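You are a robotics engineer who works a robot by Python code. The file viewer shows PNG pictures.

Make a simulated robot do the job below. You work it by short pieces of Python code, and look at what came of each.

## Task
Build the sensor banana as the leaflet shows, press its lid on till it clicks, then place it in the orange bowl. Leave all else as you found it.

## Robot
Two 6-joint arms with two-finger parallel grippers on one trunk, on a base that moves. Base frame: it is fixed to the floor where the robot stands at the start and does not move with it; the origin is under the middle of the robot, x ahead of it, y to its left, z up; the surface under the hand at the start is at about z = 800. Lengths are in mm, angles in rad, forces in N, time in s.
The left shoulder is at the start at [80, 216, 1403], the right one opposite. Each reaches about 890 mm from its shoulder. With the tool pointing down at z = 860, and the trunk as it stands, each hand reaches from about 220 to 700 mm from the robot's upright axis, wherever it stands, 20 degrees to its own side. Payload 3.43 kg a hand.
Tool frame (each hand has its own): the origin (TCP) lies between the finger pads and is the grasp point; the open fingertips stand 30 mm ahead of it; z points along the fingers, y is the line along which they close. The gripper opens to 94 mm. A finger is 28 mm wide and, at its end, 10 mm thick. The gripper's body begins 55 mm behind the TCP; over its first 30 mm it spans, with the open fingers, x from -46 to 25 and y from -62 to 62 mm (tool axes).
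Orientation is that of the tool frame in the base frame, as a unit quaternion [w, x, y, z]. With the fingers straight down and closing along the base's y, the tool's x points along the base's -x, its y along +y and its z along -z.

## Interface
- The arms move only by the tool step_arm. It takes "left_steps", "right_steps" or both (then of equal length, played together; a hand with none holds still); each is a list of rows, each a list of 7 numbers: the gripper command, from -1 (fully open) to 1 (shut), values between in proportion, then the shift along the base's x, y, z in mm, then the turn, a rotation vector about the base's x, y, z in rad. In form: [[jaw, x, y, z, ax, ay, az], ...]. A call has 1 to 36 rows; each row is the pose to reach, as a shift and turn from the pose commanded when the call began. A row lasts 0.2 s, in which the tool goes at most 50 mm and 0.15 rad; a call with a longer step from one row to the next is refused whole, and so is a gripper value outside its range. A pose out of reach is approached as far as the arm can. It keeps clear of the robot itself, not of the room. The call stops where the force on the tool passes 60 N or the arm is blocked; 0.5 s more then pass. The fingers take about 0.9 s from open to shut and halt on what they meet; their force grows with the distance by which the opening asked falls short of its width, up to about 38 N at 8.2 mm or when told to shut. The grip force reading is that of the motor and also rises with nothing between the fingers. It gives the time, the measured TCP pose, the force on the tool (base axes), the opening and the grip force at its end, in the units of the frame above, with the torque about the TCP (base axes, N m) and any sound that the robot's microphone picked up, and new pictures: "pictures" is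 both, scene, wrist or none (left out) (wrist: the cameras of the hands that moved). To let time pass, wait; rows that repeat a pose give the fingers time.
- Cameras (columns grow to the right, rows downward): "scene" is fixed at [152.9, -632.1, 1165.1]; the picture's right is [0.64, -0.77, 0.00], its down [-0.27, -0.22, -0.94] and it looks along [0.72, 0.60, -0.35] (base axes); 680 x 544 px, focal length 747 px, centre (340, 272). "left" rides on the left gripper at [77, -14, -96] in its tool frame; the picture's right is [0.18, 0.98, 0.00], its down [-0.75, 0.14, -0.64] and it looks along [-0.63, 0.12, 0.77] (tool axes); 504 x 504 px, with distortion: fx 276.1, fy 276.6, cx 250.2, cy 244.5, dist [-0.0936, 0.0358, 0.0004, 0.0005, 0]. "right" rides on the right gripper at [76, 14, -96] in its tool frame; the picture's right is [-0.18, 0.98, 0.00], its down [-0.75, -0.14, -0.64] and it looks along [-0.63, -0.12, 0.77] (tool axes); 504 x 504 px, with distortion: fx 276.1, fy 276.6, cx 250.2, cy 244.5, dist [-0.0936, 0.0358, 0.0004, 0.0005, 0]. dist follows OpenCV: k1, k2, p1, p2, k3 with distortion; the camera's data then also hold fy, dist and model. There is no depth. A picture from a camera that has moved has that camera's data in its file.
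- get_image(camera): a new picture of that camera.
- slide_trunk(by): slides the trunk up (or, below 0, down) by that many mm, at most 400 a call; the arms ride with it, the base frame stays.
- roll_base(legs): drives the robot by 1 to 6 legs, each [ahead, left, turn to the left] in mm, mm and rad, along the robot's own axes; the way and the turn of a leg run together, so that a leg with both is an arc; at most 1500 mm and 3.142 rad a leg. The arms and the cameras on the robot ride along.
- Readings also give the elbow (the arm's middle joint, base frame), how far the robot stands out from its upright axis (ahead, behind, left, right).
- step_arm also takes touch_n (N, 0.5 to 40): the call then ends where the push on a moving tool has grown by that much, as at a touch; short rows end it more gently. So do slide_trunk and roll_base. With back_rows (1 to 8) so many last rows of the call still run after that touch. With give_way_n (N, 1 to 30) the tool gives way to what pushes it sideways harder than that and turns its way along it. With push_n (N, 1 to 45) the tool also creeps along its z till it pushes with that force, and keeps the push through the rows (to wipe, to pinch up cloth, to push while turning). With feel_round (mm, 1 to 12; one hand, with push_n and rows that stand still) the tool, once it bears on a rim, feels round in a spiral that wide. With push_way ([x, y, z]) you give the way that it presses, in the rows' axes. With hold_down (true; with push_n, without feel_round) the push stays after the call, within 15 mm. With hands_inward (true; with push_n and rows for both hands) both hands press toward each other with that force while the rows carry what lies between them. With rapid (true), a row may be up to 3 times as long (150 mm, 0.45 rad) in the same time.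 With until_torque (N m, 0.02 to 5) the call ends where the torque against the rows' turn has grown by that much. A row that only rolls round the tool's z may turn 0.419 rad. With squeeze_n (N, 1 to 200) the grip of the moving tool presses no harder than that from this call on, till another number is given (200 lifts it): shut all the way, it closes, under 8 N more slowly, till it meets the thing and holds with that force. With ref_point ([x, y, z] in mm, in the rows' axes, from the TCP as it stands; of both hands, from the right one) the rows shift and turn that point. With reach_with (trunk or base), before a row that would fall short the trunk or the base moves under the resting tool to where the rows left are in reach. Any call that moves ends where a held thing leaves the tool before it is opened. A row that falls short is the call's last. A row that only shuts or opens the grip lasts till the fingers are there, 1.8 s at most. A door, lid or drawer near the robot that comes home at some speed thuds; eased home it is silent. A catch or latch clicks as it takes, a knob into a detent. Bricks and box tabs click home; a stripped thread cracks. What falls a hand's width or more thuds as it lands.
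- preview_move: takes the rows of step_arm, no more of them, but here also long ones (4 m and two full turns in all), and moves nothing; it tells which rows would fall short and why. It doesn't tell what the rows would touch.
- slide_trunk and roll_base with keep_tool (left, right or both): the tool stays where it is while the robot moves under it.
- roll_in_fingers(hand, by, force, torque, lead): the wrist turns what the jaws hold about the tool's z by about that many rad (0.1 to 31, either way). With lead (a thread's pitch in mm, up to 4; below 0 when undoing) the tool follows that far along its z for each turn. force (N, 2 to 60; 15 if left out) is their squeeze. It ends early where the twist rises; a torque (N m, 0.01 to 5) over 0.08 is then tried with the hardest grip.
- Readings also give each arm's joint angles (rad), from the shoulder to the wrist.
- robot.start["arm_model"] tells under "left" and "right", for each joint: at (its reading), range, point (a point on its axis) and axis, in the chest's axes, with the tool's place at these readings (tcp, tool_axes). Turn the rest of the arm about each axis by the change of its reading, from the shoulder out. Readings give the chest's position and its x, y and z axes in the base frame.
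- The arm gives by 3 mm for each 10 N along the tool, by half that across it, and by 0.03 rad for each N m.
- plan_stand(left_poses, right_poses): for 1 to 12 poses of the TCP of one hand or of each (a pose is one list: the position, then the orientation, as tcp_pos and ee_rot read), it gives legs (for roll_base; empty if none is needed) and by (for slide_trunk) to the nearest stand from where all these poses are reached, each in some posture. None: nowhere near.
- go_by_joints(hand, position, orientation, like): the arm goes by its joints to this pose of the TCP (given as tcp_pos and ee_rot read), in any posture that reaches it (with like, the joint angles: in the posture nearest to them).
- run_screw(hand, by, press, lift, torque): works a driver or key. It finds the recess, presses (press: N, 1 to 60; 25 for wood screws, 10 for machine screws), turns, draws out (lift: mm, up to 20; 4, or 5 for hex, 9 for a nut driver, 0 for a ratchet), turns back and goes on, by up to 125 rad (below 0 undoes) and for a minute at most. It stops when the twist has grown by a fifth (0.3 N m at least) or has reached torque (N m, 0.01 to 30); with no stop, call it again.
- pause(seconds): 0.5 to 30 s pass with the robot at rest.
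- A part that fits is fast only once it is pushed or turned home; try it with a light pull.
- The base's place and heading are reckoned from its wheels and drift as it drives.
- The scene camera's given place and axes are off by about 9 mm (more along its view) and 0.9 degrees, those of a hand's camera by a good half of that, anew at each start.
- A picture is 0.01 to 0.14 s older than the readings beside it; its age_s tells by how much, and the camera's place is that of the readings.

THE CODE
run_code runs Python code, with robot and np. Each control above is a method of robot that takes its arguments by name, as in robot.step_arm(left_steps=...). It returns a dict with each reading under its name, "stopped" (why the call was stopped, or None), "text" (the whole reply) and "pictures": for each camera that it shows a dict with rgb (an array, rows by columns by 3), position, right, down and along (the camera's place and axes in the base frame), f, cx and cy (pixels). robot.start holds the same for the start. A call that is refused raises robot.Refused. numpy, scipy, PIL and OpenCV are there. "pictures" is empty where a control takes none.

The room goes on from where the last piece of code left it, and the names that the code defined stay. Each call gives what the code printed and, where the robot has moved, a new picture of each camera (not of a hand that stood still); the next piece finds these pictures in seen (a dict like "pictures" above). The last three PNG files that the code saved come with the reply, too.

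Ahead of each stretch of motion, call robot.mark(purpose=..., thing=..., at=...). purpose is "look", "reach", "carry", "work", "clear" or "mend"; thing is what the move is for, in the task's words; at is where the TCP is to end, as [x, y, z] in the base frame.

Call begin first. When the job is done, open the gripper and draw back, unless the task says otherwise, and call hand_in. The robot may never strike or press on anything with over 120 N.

Request:
begin()

```text
The code runs in /workdir/runs/start0.
time: 0.0
left_tcp_pos: [563.8, 309.5, 989.1]
left_ee_rot: [0.0, 0.0, 1.0, 0.0]
left_force: [0.1, 0.3, -0.8]
left_ft_torque: [0.02, 0.0, -0.03]
left_gripper_width: 94.0
left_grip_force: 0.0
left_joint angles: [0.19, 0.447, 0.0, 1.564, 0.0, -2.011, -0.19]
left_elbow: [266.5, 251.3, 1090.7]
right_tcp_pos: [570.1, -123.7, 939.9]
right_ee_rot: [0.0, -0.001, 1.0, -0.001]
right_force: [0.0, 0.2, 0.5]
right_ft_torque: [-0.01, 0.03, 0.0]
right_gripper_width: 94.1
right_grip_force: 0.0
right_joint angles: [-0.185, 0.429, 0.0, 1.436, 0.0, -1.864, 0.185]
right_elbow: [262.0, -183.6, 1086.3]
trunk travel left (down, up): [-734.0, 106.0]
robot x, y, heading: [0.8, -1.3, -0.002]
stands out: [617.0, 332.0, 371.0, 304.0]
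chest position: [0.2, 0.4, 1402.4]
chest axes: [[1.0, 0.0, -0.0003], [0.0, 1.0, 0.0], [0.0003, 0.0, 1.0]]
at 0 s; pictures: scene, right, left
```

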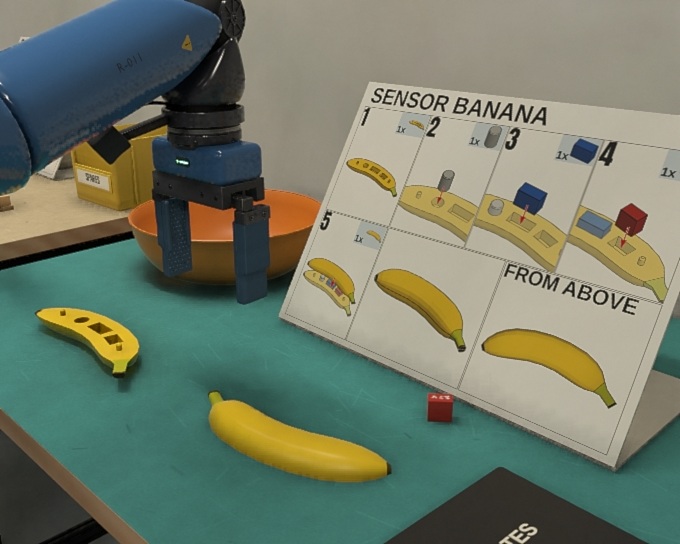

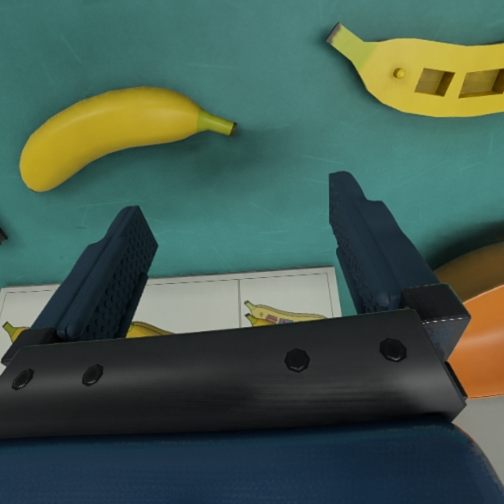

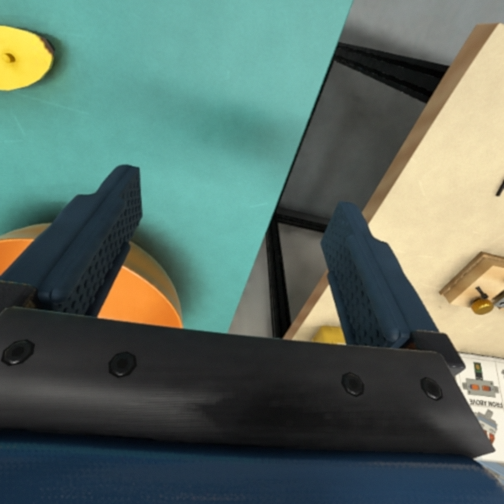

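```python
from PIL import Image
import cv2
print(robot.start.keys())
P=robot.start['pictures']
for k,v in P.items():
    print(k,{a:(b if a!='rgb' else b.shape) for a,b in v.items()})
def crop(img,box,s,name):
    im=Image.fromarray(img).crop(box); im=im.resize((int(im.width*s),int(im.height*s)),Image.LANCZOS); im.save(name)
sc=robot.get_image(camera='scene')
print(sc.keys())
crop(P['scene']['rgb'],(330,70,680,330),4,'a.png')
crop(P['scene']['rgb'],(270,190,680,470),3.5,'b.png')
crop(P['scene']['rgb'],(20,280,220,400),6,'c.png')
print(robot.start['arm_model'])
```

```text
dict_keys(['stopped', 'text', 'time', 'left_tcp_pos', 'left_ee_rot', 'left_force', 'left_ft_torque', 'left_gripper_width', 'left_grip_force', 'left_joint angles', 'left_elbow', 'right_tcp_pos', 'right_ee_rot', 'right_force', 'right_ft_torque', 'right_gripper_width', 'right_grip_force', 'right_joint angles', 'right_elbow', 'trunk travel left (down, up)', 'robot x, y, heading', 'stands out', 'chest position', 'chest axes', 'pictures', 'arm_model'])
scene {'position': array([ 152.9, -632.1, 1165.1]), 'right': array([ 0.64  , -0.7684,  0.    ]), 'down': array([-0.2653, -0.221 , -0.9385]), 'along': array([ 0.7211,  0.6006, -0.3453]), 'f': 747.3, 'cx': 340.0, 'cy': 272.0, 'age_s': 0.034, 'rgb': (544, 680, 3)}
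right {'position': array([ 495.9, -108. , 1035.5]), 'right': array([ 0.1845,  0.9828, -0.0012]), 'down': array([ 0.7546, -0.1409,  0.6409]), 'along': array([ 0.6298, -0.1191, -0.7675]), 'f': 276.1, 'cx': 250.2, 'cy': 244.5, 'fy': 276.6, 'dist': array([-0.0936,  0.0358,  0.0004,  0.0005,  0.    ]), 'model': 'radial', 'age_s': 0.044, 'rgb': (504, 504, 3)}
left {'position': array([ 488.5,  295.4, 1083.2]), 'right': array([-1.852e-01,  9.827e-01,  2.000e-04]), 'down': array([0.7533, 0.1418, 0.6422]), 'along': array([ 0.6311,  0.1191, -0.7665]), 'f': 276.1, 'cx': 250.2, 'cy': 244.5, 'fy': 276.6, 'dist': array([-0.0936,  0.0358,  0.0004,  0.0005,  0.    ]), 'model': 'radial', 'age_s': 0.039, 'rgb': (504, 504, 3)}
dict_keys(['stopped', 'text', 'taken', 'pictures'])
{'left': {'at': [0.19042, 0.44698, 0.0, 1.56416, 0.0, -2.0101, -0.19042], 'range': [[-1.8675, 1.8675], [-1.15192, 2.16421], [0.0, 0.0], [0.03491, 2.56563], [-2.86234, 2.86234], [-2.00713, 2.00713], [-3.00197, 3.00197]], 'point': [[79.6, 215.6, 102.1], [79.6, 215.6, 0.2], [125.8, 224.5, -97.8], [266.3, 251.5, -310.5], [372.1, 271.9, -300.7], [563.8, 308.9, -208.6], [563.9, 308.9, -278.6]], 'axis': [[-0.0003, 0.0, 1.0], [0.1892, -0.9819, 0.0], [0.0, 0.0, 0.0], [0.1892, -0.9819, 0.0], [-0.8882, -0.1712, -0.4265], [0.1893, -0.9819, 0.0], [-0.0013, -0.0003, 1.0]], 'slides': [False, False, False, False, False, False, False], 'tcp': [564.1, 308.9, -413.6], 'tool_axes': [[-1.0, 0.0, -0.0013], [0.0, 1.0, 0.0003], [0.0013, 0.0003, -1.0]]}, 'right': {'at': [-0.185, 0.42865, 0.0, 1.43606, 0.0, -1.86454, 0.18483], 'range': [[-1.8675, 1.8675], [-1.15192, 2.16421], [0.0, 0.0], [0.03491, 2.56563], [-2.86234, 2.86234], [-2.00713, 2.00713], [-3.00197, 3.00197]], 'point': [[79.6, -215.7, 102.1], [79.6, -215.7, 0.2], [124.1, -207.4, -98.7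], [260.9, -181.8, -314.0], [367.0, -161.9, -320.0], [570.1, -123.9, -257.4], [570.2, -123.9, -327.4]], 'axis': [[0.0003, 0.0, -1.0], [0.1839, -0.983, 0.0], [0.0, 0.0, 0.0], [0.1839, -0.983, 0.0], [0.9408, 0.176, 0.2898], [0.1838, -0.983, 0.0001], [0.0003, 0.0, -1.0]], 'slides': [False, False, False, False, False, False, False], 'tcp': [570.2, -123.9, -462.4], 'tool_axes': [[-1.0, -0.0001, -0.0003], [-0.0001, 1.0, 0.0], [0.0003, 0.0, -1.0]]}}
at 0 s; pictures: a.png, b.png, c.png
```

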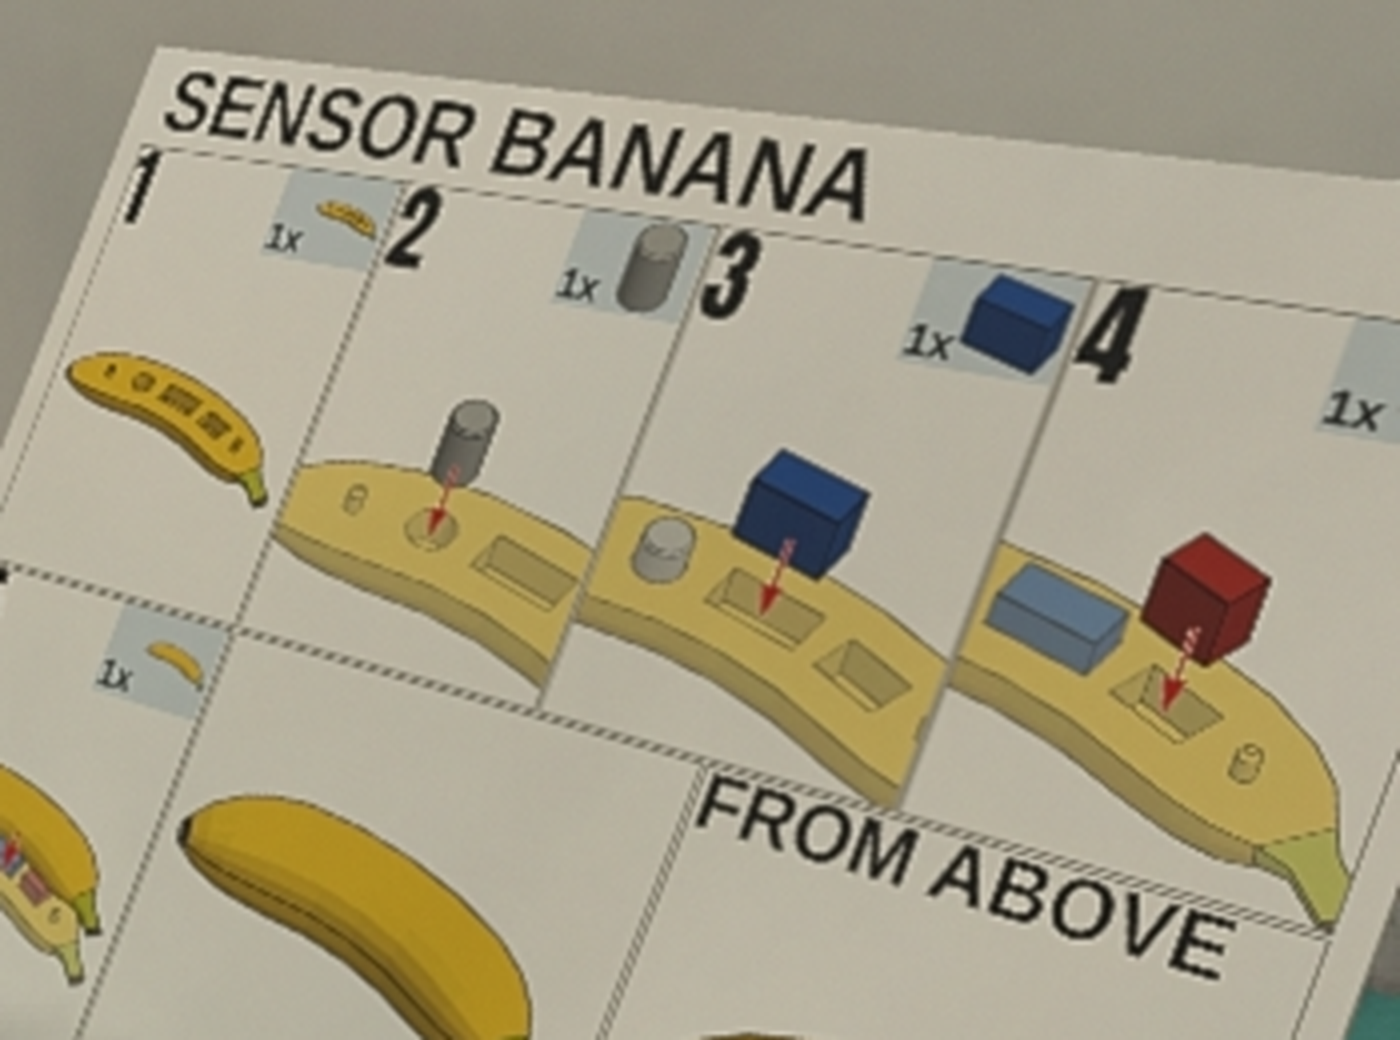

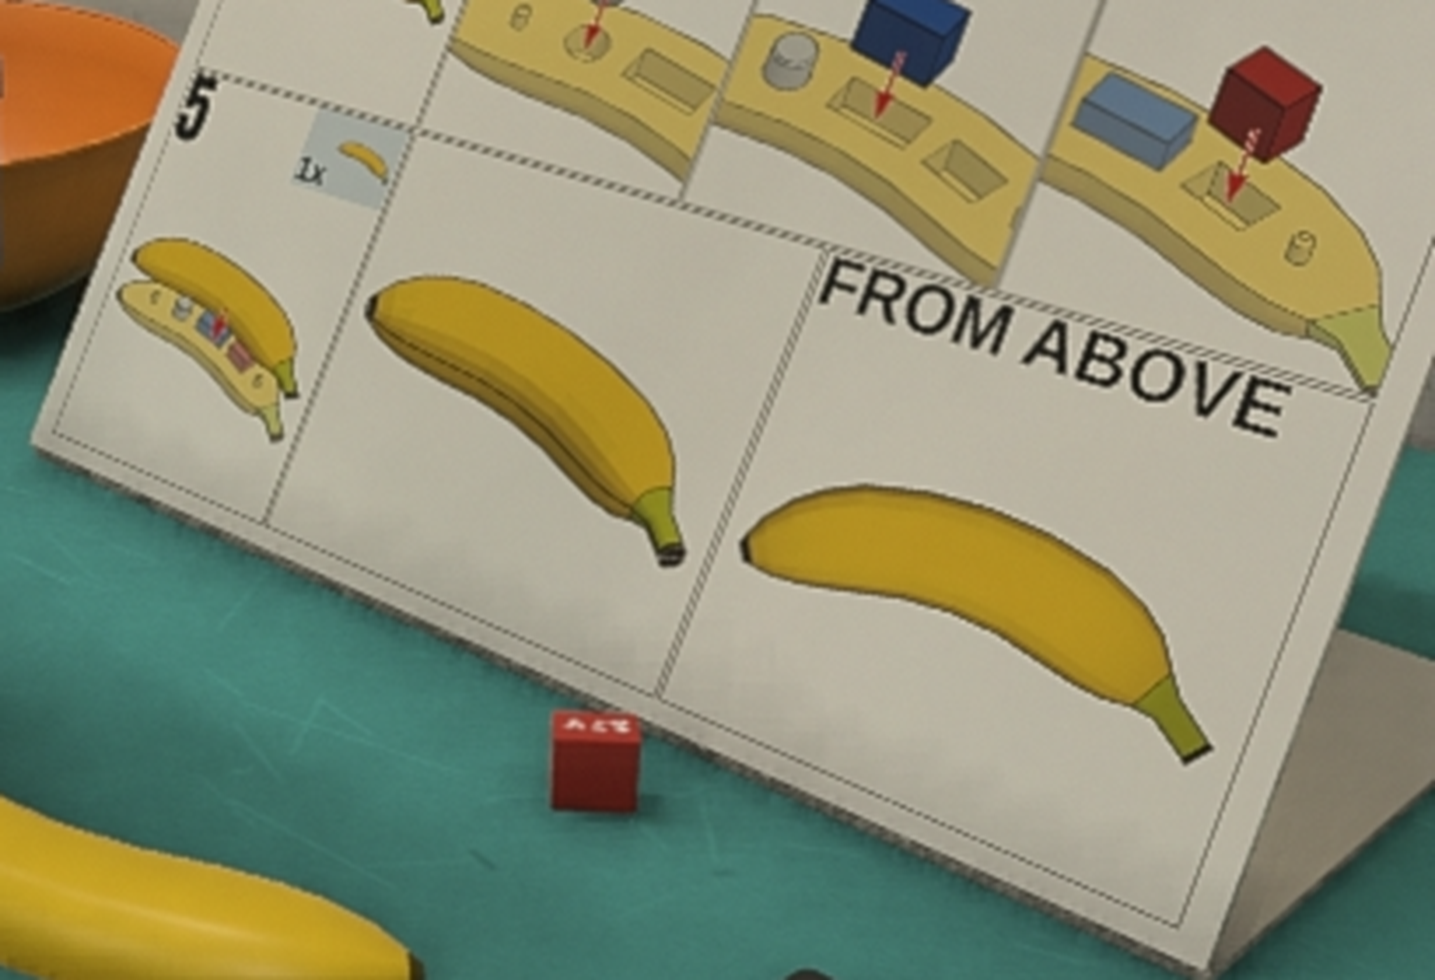

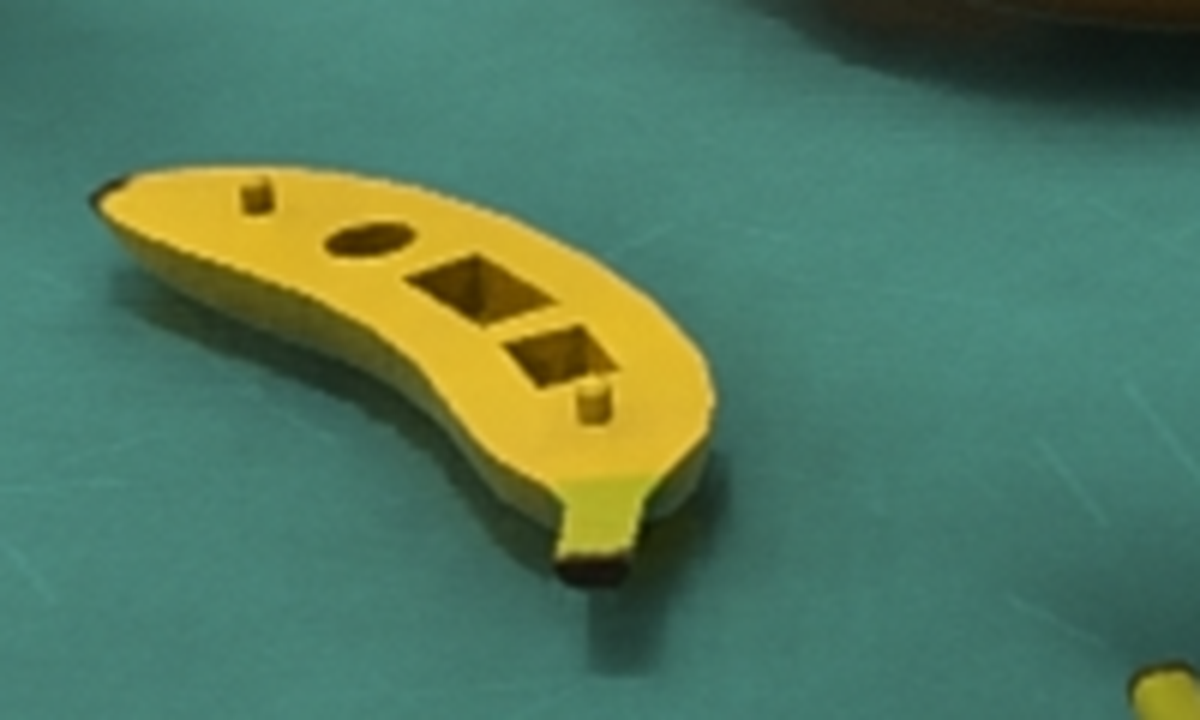

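```python
crop(P['scene']['rgb'],(0,90,340,320),4,'a.png')
crop(P['left']['rgb'],(0,0,504,504),2.5,'b.png')
crop(P['right']['rgb'],(0,0,504,504),2.5,'c.png')
def ray(c,u,v):
    if 'dist' in c:
        K=np.array([[c['f'],0,c['cx']],[0,c['fy'],c['cy']],[0,0,1]])
        x,y=cv2.undistortPointsIter(np.array([[[u,v]]],float),K,np.array(c['dist']),None,None,(3,100,1e-9))[0,0]
    else:
        x,y=(u-c['cx'])/c['f'],(v-c['cy'])/c['f']
    d=x*np.array(c['right'])+y*np.array(c['down'])+np.array(c['along'])
    return np.array(c['position'],float),d/np.linalg.norm(d)
def onz(c,u,v,z):
    o,d=ray(c,u,v); return o+d*(z-o[2])/d[2]
def proj(c,p):
    p=np.atleast_2d(np.array(p,float))-c['position']
    x=p@c['right']/(p@c['along']); y=p@c['down']/(p@c['along'])
    if 'dist' in c:
        k1,k2,p1,p2,k3=c['dist']; r2=x*x+y*y; f=1+k1*r2+k2*r2*r2
        x,y=x*f+2*p1*x*y+p2*(r2+2*x*x), y*f+p1*(r2+2*y*y)+2*p2*x*y
    return np.c_[c['cx']+c['f']*x,c['cy']+c.get('fy',c['f'])*y]
def tri(obs):
    A=np.zeros((3,3));b=np.zeros(3);R=[]
    for c,u,v in obs:
        o,d=ray(c,u,v);M=np.eye(3)-np.outer(d,d);A+=M;b+=M@o;R.append((o,M))
    p=np.linalg.solve(A,b); return p,[round(float(np.linalg.norm(M@(p-o))),1) for o,M in R]
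np.set_printoptions(precision=1,suppress=True)
S=P['scene']
for n,(u,v,z) in dict(cube=(440,420,800),lidstem=(213,396,805),lidtip=(389,468,803),basestem=(119,372,815),basetip=(37,313,815),bowl=(230,275,800),leafL=(280,319,800),leafR=(617,470,800),notes=(500,468,810),spares=(100,205,800),edge1=(0,410,800),edge2=(145,544,800),edge3=(0,270,800),edge4=(130,240,800)).items():
    print(n,onz(S,u,v,z))
print(tri([(S,213,396),(P['right'],235,129)]))
print(tri([(S,119,373),(P['right'],333,33)]))
print(tri([(S,37,313),(P['left'],53,47)]))
```

```text
cube [ 671.3 -320.   800. ]
lidstem [ 561.4 -132.9  805. ]
lidtip [ 577.5 -330.7  803. ]
basestem [521.9 -38.6 815. ]
basetip [547.3 162.  815. ]
bowl [807.5 113.5 800. ]
leafL [742.6 -46.6 800. ]
leafR [ 698.8 -474.   800. ]
notes [ 626.3 -405.1  810. ]
spares [906.9 580.2 800. ]
edge1 [421.1   8.1 800. ]
edge2 [ 396.1 -249.   800. ]
edge3 [611.6 380.6 800. ]
edge4 [814.2 356.3 800. ]
(array([ 561.8, -133.1,  805.1]), [0.5, 0.5])
(array([509.2, -58.4, 825.8]), [0.2, 0.2])
(array([533.1, 141.1, 823.6]), [3.7, 3.7])
at 0 s; pictures: a.png, b.png, c.png
```

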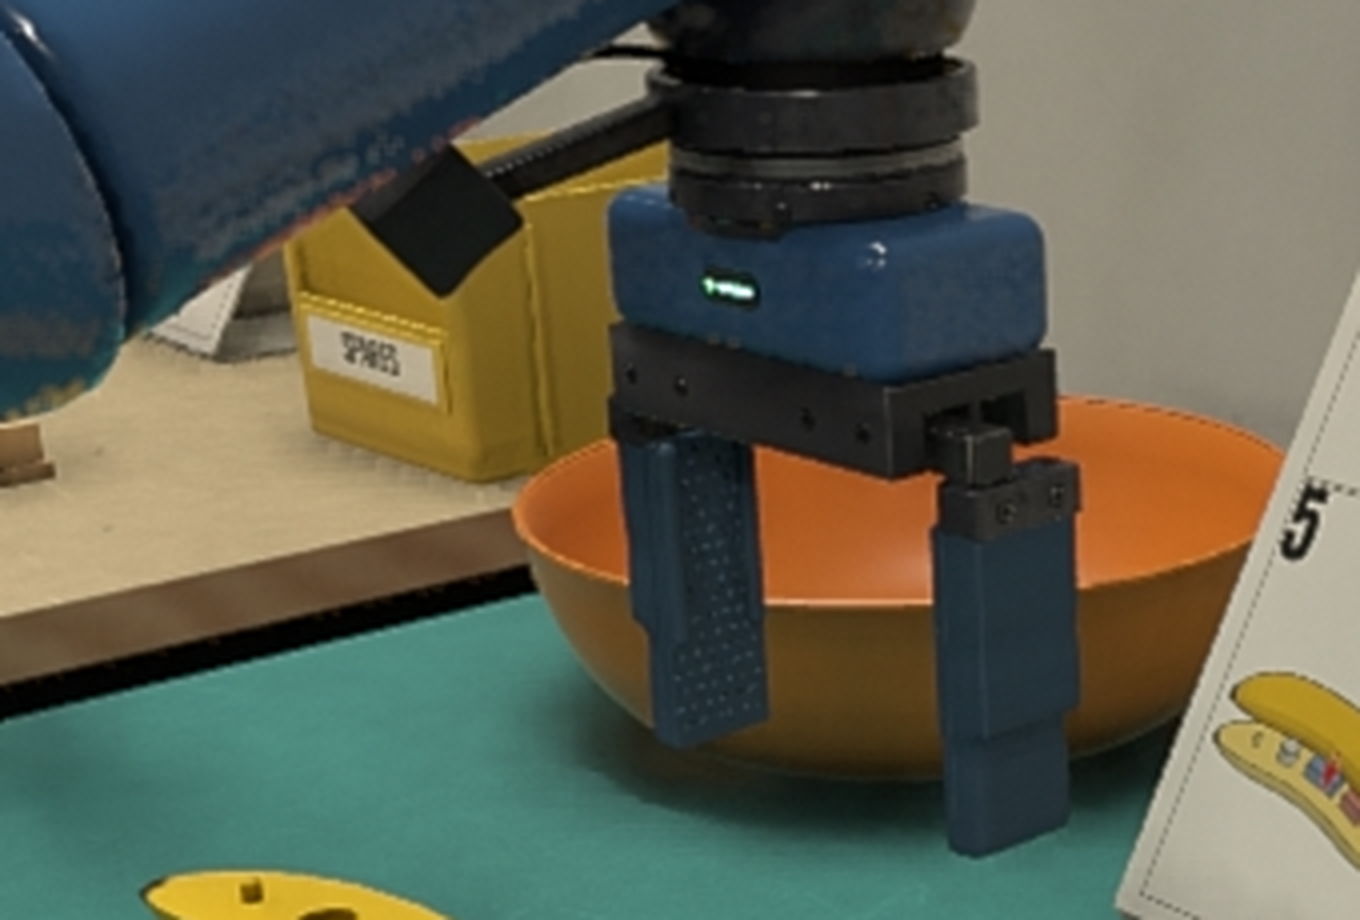

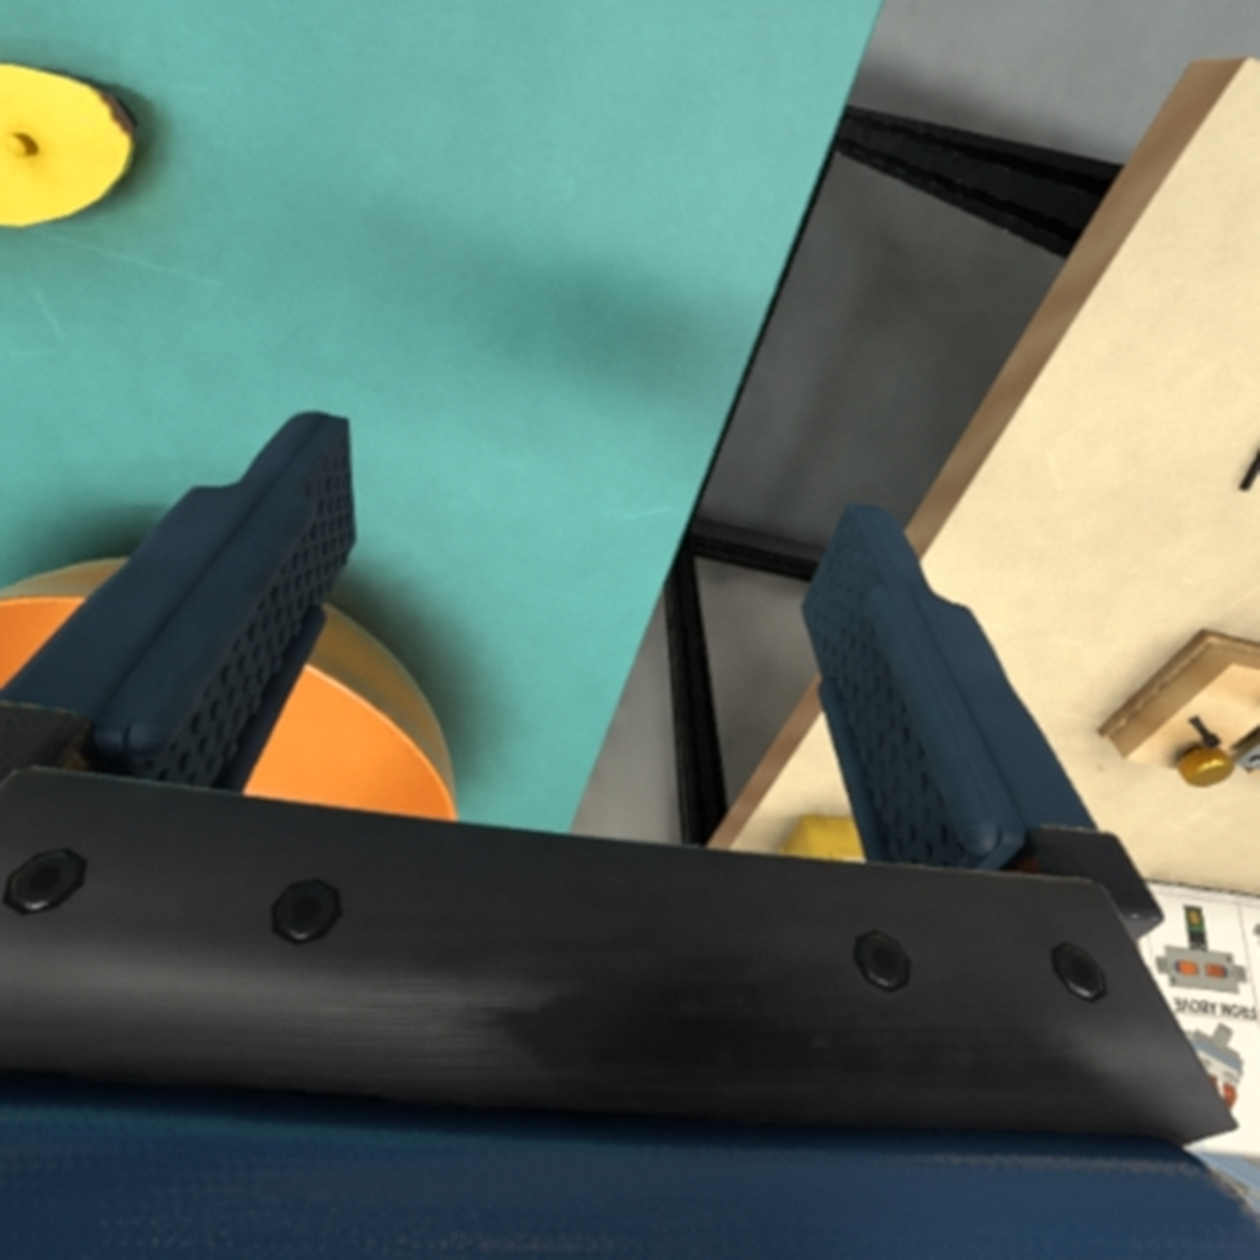

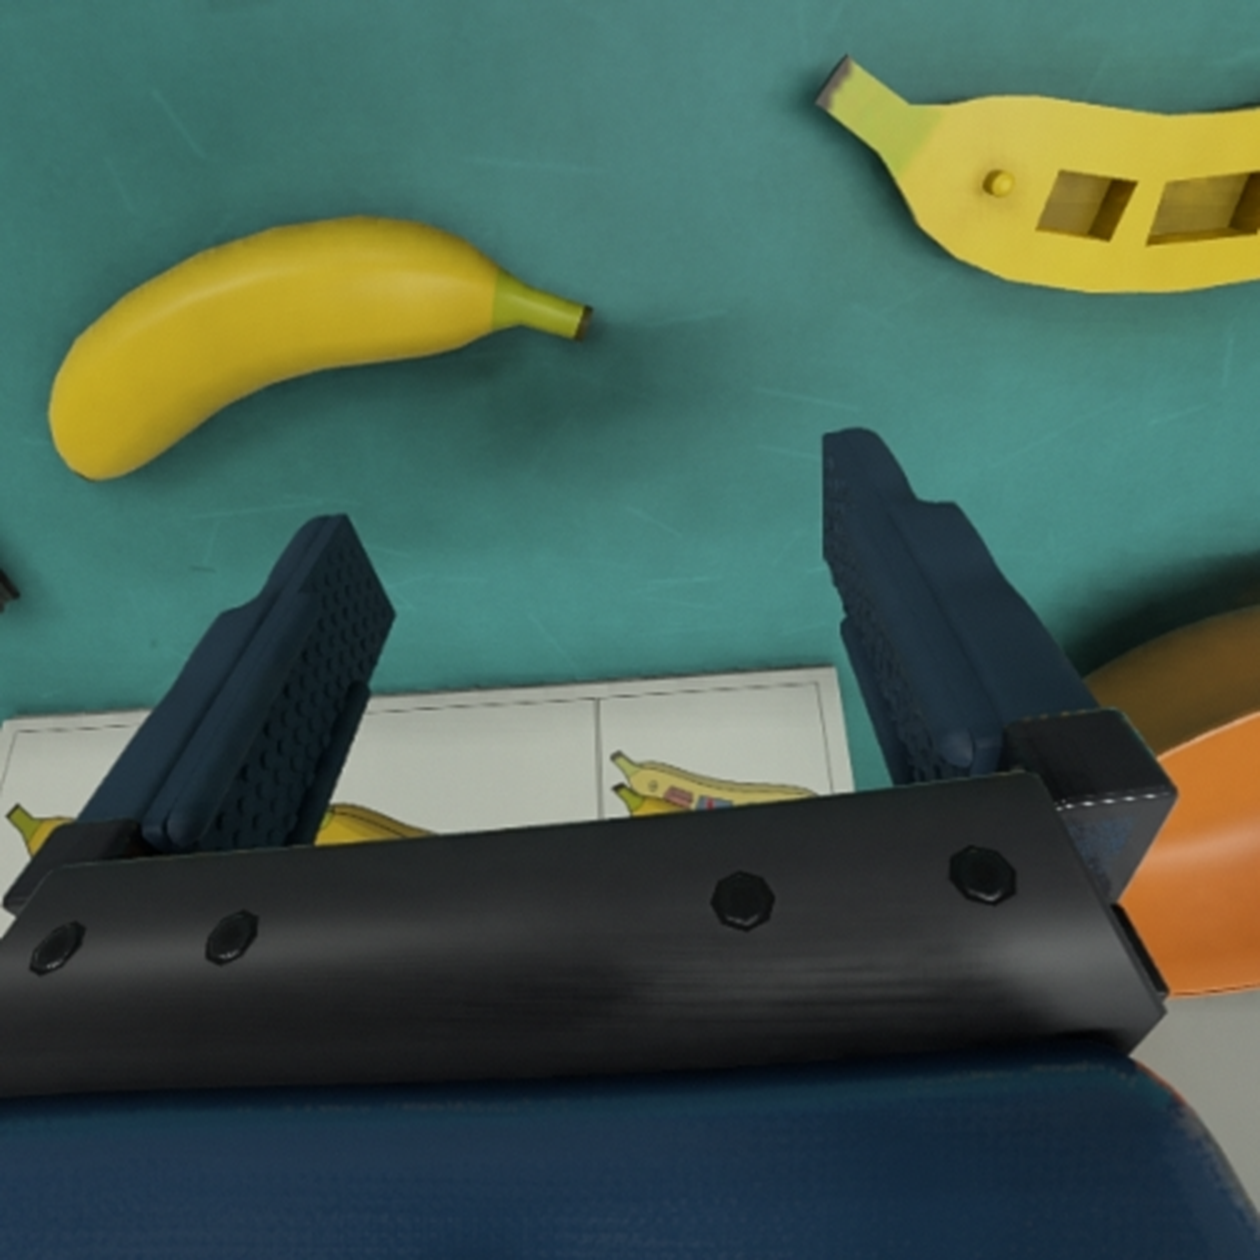

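```python
def ortho(c,z,xr,yr,s):
    xs=np.arange(xr[1],xr[0],-1/s); ys=np.arange(yr[1],yr[0],-1/s)
    X,Y=np.meshgrid(xs,ys,indexing='ij')
    pts=np.c_[X.ravel(),Y.ravel(),np.full(X.size,z)]
    uv=proj(c,pts)
    d=(pts-c['position']); dep=d@c['along']
    bad=(dep<=1)|(np.linalg.norm(d,axis=1)/np.maximum(dep,1e-6)>2.0)
    uv[bad]=-10
    return cv2.remap(c['rgb'],uv[:,0].reshape(X.shape).astype(np.float32),uv[:,1].reshape(X.shape).astype(np.float32),cv2.INTER_CUBIC)
def grid(im,xr,yr,s,st):
    im=im.copy()
    for x in np.arange(np.ceil(xr[0]/st)*st,xr[1],st):
        r=int(round((xr[1]-x)*s)); ov=im.copy(); cv2.line(ov,(0,r),(im.shape[1],r),(255,255,255),1); im=cv2.addWeighted(ov,.35,im,.65,0); cv2.putText(im,str(int(x)),(2,r-2),0,0.4,(255,255,255))
    for y in np.arange(np.ceil(yr[0]/st)*st,yr[1],st):
        r=int(round((yr[1]-y)*s)); ov=im.copy(); cv2.line(ov,(r,0),(r,im.shape[0]),(255,255,255),1); im=cv2.addWeighted(ov,.35,im,.65,0); cv2.putText(im,str(int(y)),(r+2,12),0,0.4,(255,255,255))
    return im
xr,yr=(300,1100),(-800,800)
for n,k in zip('abc',['scene','left','right']):
    Image.fromarray(grid(ortho(P[k],800,xr,yr,0.9),xr,yr,0.9,100)).save(n+'.png')
```

```text
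at 0 s; pictures: a.png, b.png, c.png
```

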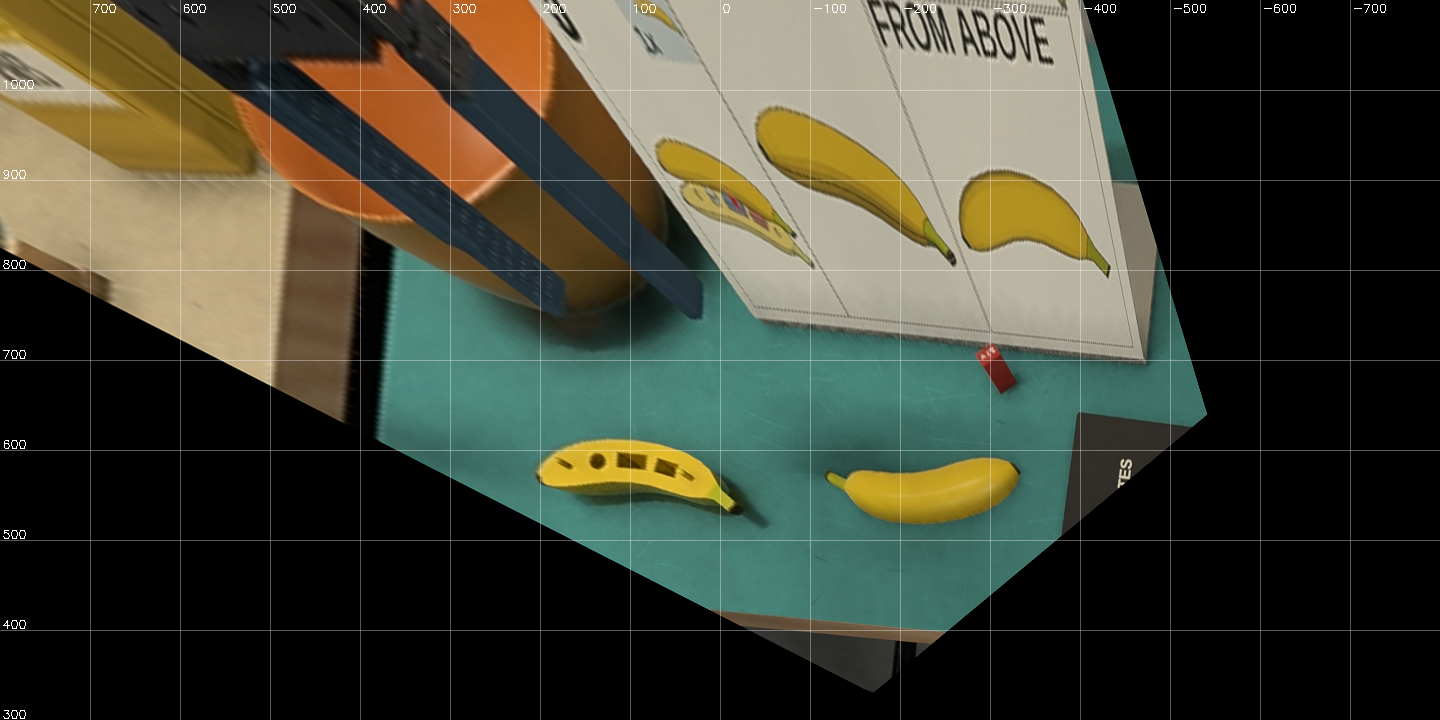

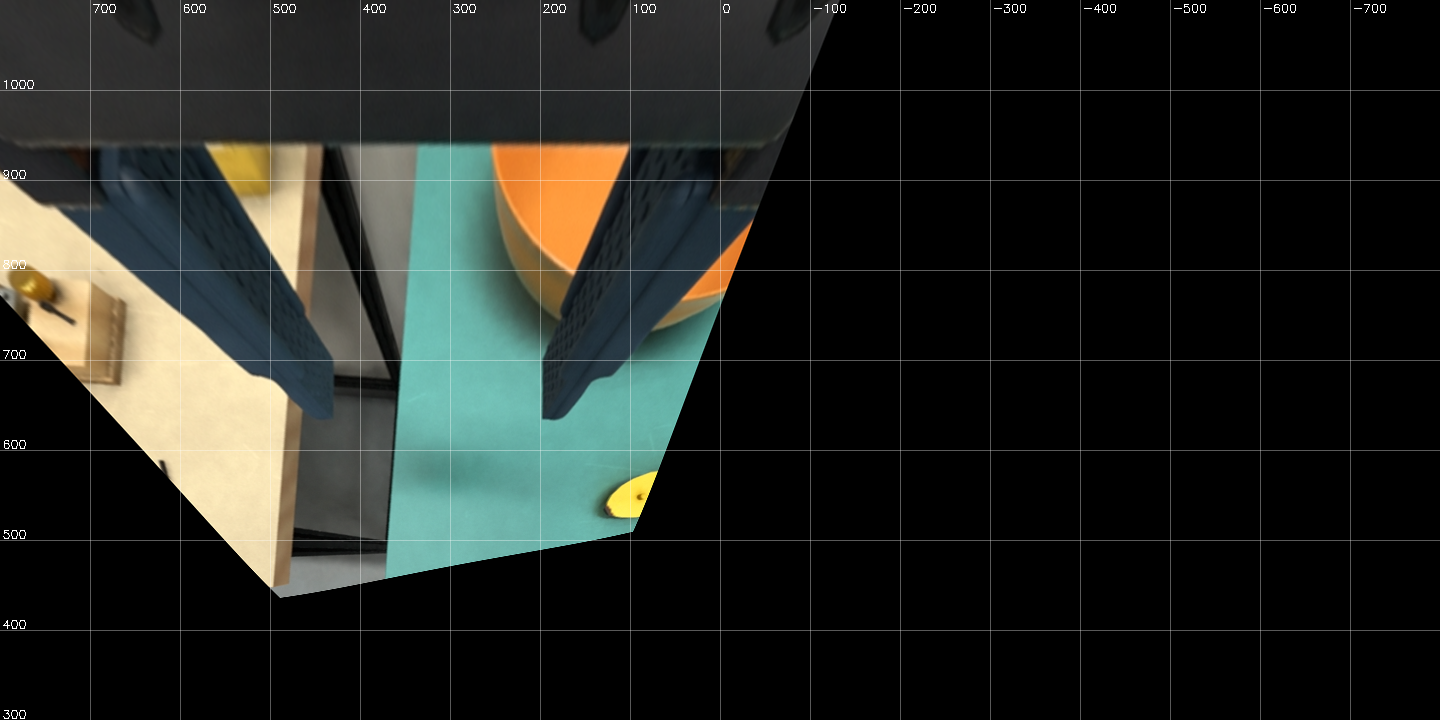

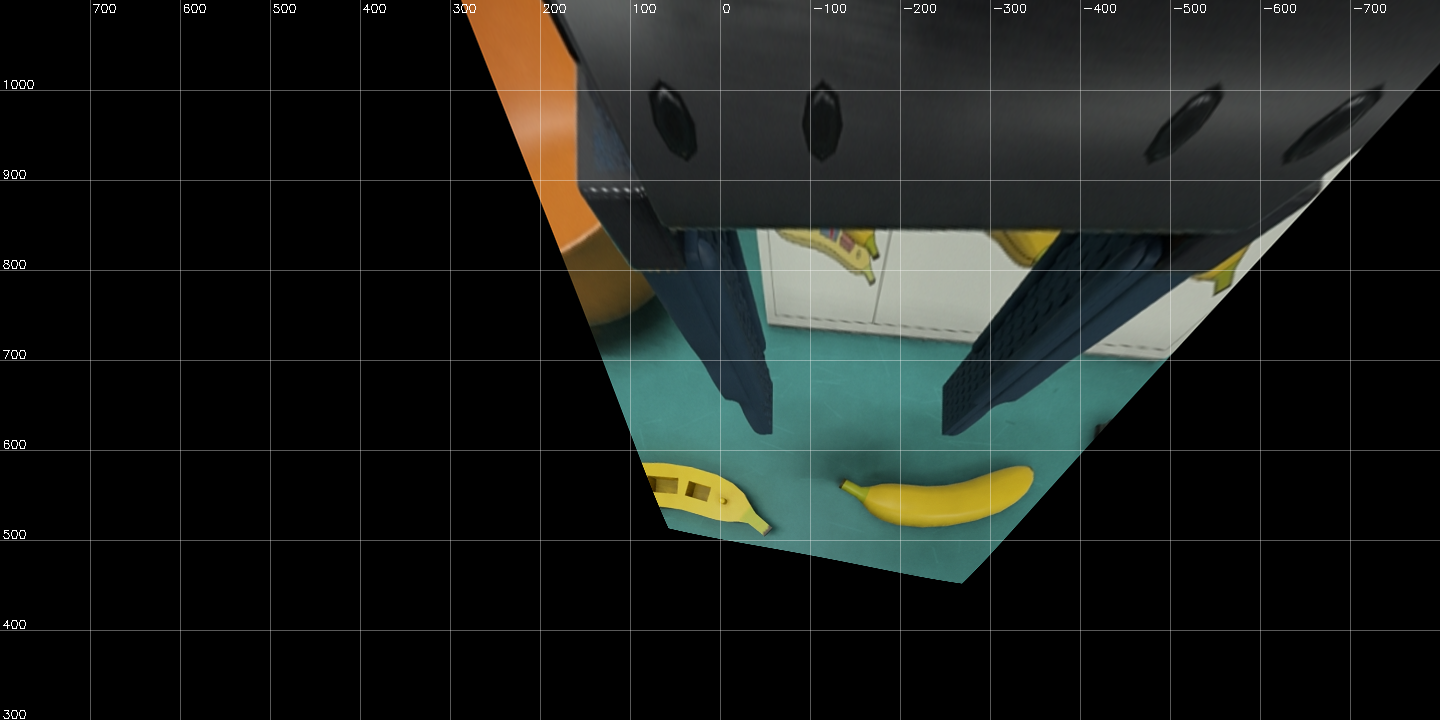

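```python
from scipy.spatial.transform import Rotation as Rot, Slerp
def q2R(q): return Rot.from_quat([q[1],q[2],q[3],q[0]])
def R2q(R): x,y,z,w=R.as_quat(); return [w,x,y,z]
DOWN=q2R([0,0,1,0])
def Rz(a): return Rot.from_rotvec([0,0,a])
def ori(yaw_deg): return Rz(np.radians(yaw_deg))*DOWN
cmd={h:dict(p=np.array(robot.start[h+'_tcp_pos']),R=q2R(robot.start[h+'_ee_rot']),j=-1.0) for h in ('left','right')}
def jaw(w): return float(np.clip(1-2*w/94.0,-1,1))
def path(h,wps,v=40,w=0.13,ease=True):
    # wps: list of (pos,R or None,jaw or None); smooth polyline through way points
    c=cmd[h]; ps=[c['p']];Rs=[c['R']];js=[c['j']]
    for p,R,j in wps:
        ps.append(np.array(p,float) if p is not None else ps[-1]);Rs.append(R if R is not None else Rs[-1]);js.append(js[-1] if j is None else j)
    d=[max(np.linalg.norm(ps[i+1]-ps[i])/v,(Rs[i+1]*Rs[i].inv()).magnitude()/w,1e-3) for i in range(len(ps)-1)]
    T=np.r_[0,np.cumsum(d)]; n=int(np.ceil(T[-1]))+(1 if ease and T[-1]>1.5 else 0)
    if ease and n>2:
        wt=np.ones(n); wt[0]=wt[-1]=0.5
    else: wt=np.ones(n)
    ts=np.cumsum(wt)/wt.sum()*T[-1]; ts[-1]=T[-1]
    sl=Slerp(T,Rot.concatenate(Rs)); rows=[]
    for t in ts:
        t=min(t,T[-1])
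        p=np.array([np.interp(t,T,[q[k] for q in ps]) for k in range(3)])
        rows.append([float(np.interp(t,T,js))]+list(map(float,p-c['p']))+list(map(float,(sl(t)*c['R'].inv()).as_rotvec())))
    return rows,dict(p=ps[-1],R=Rs[-1],j=js[-1])
LOG=[]
def show(r,hs):
    print('t',r['time'],'stopped:',r['stopped'])
    for h in hs:
        R=q2R(r[h+'_ee_rot']); e=np.degrees((R*DOWN.inv()).as_rotvec())
        print(h,'pos',r[h+'_tcp_pos'],'rot(deg)',np.round(e,2).tolist(),'F',r[h+'_force'],'T',r[h+'_ft_torque'],'w',r[h+'_gripper_width'],'g',r[h+'_grip_force'],'q',r[h+'_joint angles'])
    for l in r['text'].split('\n'):
        if any(k in l.lower() for k in ('sound','click','short','thud','mean','touch','felt','feel')): print('  >',l)
def move(h,wps,v=40,w=0.13,ease=True,hold=0,**kw):
    rows,end=path(h,wps,v,w,ease)
    rows+= [rows[-1]]*hold
    r=robot.step_arm(**{h+'_steps':rows},**kw)
    if r['stopped']:
        cmd[h]=dict(p=np.array(r[h+'_tcp_pos']),R=q2R(r[h+'_ee_rot']),j=end['j'])
    else: cmd[h]=end
    LOG.append(r); show(r,[h]); return r
print(tri([(S,500,467),(P['right'],7,237)]))
rows,_=path('right',[([450,-400,1050],None,None)])
print(robot.preview_move(right_steps=rows)['text'])
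robot.mark(purpose='look',thing='parts of the sensor banana',at=[450,-400,1050])
r=move('right',[([450,-400,1050],None,None)])
```

```text
(array([ 622.7, -405.5,  811.1]), [2.1, 2.1])
right hand would fall short: row 4, 5, 6, 7, 8, 9, 10 (row 4: joint 5 at its end (1 is at the shoulder); short by 34.0 mm and 0.0 rad; the last pose is in reach with the trunk moved by 100.0 mm; with reach_with the robot looks for a place from which the rows are in reach)
t 1.2 stopped: None
right pos [536.9, -204.0, 970.3] rot(deg) [0.0, 0.0, 0.11] F [-0.4, -0.4, 0.3] T [0.0, 0.01, -0.01] w 94.1 g 0.0 q [-0.028, 0.332, 0.0, 1.681, 0.002, -2.012, 0.028]
  > right hand out of reach, approached as far as the arm can: row 4 (row 4: joint 5 at its end (1 is at the shoulder); short by 33.0 mm and 0.0 rad)
at 1 s; pictures: scene, right
```

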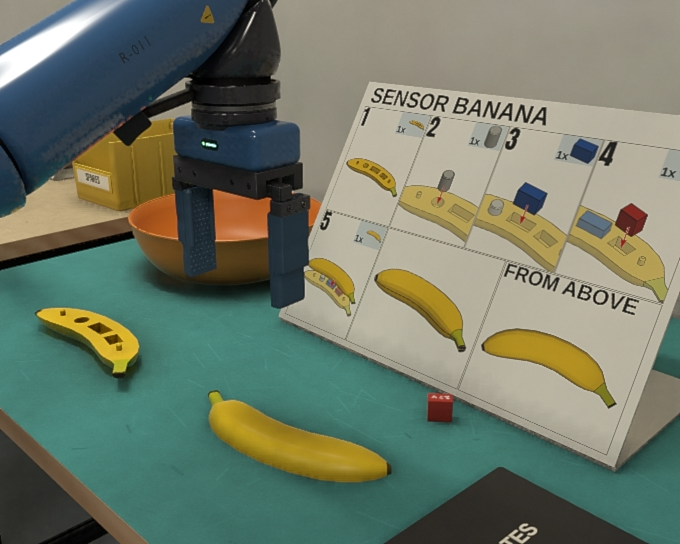

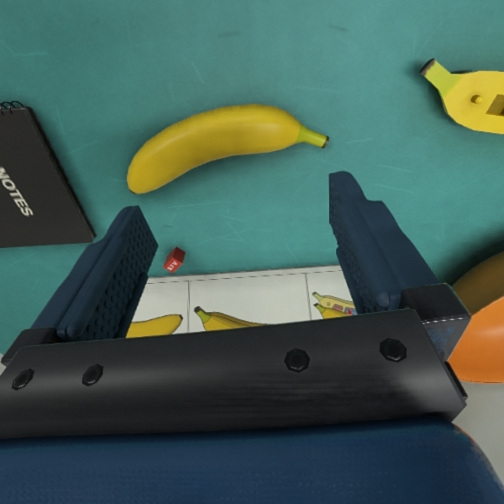

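```python
def sync(h,r): cmd[h]['p']=np.array(r[h+'_tcp_pos']); cmd[h]['R']=q2R(r[h+'_ee_rot'])
sync('right',r)
V1=dict(seen)
def move(h,wps,v=40,w=0.13,ease=True,hold=0,force=False,**kw):
    rows,end=path(h,wps,v,w,ease)
    rows+= [rows[-1]]*hold
    pv=robot.preview_move(**{h+'_steps':rows})['text']
    if 'short' in pv and not force and 'reach_with' not in kw:
        print('NOT MOVED:',pv); return None
    r=robot.step_arm(**{h+'_steps':rows},**kw)
    if r['stopped'] or 'out of reach' in r['text']:
        cmd[h]=dict(p=np.array(r[h+'_tcp_pos']),R=q2R(r[h+'_ee_rot']),j=end['j'])
    else: cmd[h]=end
    LOG.append(r); show(r,[h]); return r
def pv(h,wps,**kw):
    rows,end=path(h,wps,**kw); print(len(rows),robot.preview_move(**{h+'_steps':rows})['text'])
pv('right',[([520,-400,965],ori(-45),None)])
pv('right',[([500,-420,965],ori(-45),None)])
pv('right',[([670,-320,830],ori(0),None)])
print(r['text'])
crop(seen['right']['rgb'],(140,230,220,290),12,'a.png')
crop(seen['scene']['rgb'],(410,380,470,430),14,'b.png')
crop(seen['scene']['rgb'],(0,90,340,320),4,'c.png')
```

```text
8 every row is in reach
8 every row is in reach
7 right hand would fall short: row 7 (row 7: the arm is stretched; short by 21.0 mm and 0.0 rad; the last pose is in reach with the trunk moved by -150.0 mm; with reach_with the robot looks for a place from which the rows are in reach)
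time: 1.2
left_tcp_pos: [563.8, 309.4, 989.0]
left_ee_rot: [0.0, 0.0, 1.0, 0.0]
left_force: [0.3, -0.7, -0.1]
left_ft_torque: [0.02, 0.01, -0.04]
left_gripper_width: 94.0
left_grip_force: 0.0
left_joint angles: [0.19, 0.447, 0.0, 1.564, 0.0, -2.011, -0.19]
left_elbow: [267.6, 247.8, 1090.1]
right_tcp_pos: [536.9, -204.0, 970.3]
right_ee_rot: [0.0, -0.001, 1.0, 0.0]
right_force: [-0.4, -0.4, 0.3]
right_ft_torque: [0.0, 0.01, -0.01]
right_gripper_width: 94.1
right_grip_force: 0.0
right_joint angles: [-0.028, 0.332, 0.0, 1.681, 0.002, -2.012, 0.028]
right_elbow: [232.4, -211.1, 1071.9]
right hand out of reach, approached as far as the arm can: row 4 (row 4: joint 5 at its end (1 is at the shoulder); short by 33.0 mm and 0.0 rad)
right joints allow a turn about the tool's z of: [2.967, -2.967]
trunk travel left (down, up): [-734.0, 106.0]
robot x, y, heading: [0.8, -1.3, -0.002]
stands out: [611.0, 332.0, 371.0, 304.0]
chest position: [0.3, 0.4, 1402.4]
chest axes: [[1.0, 0.0001, -0.0004], [-0.0001, 1.0, -0.0001], [0.0004, 0.0001, 1.0]]
at 1 s; pictures: scene, a.png, b.png, c.png
```

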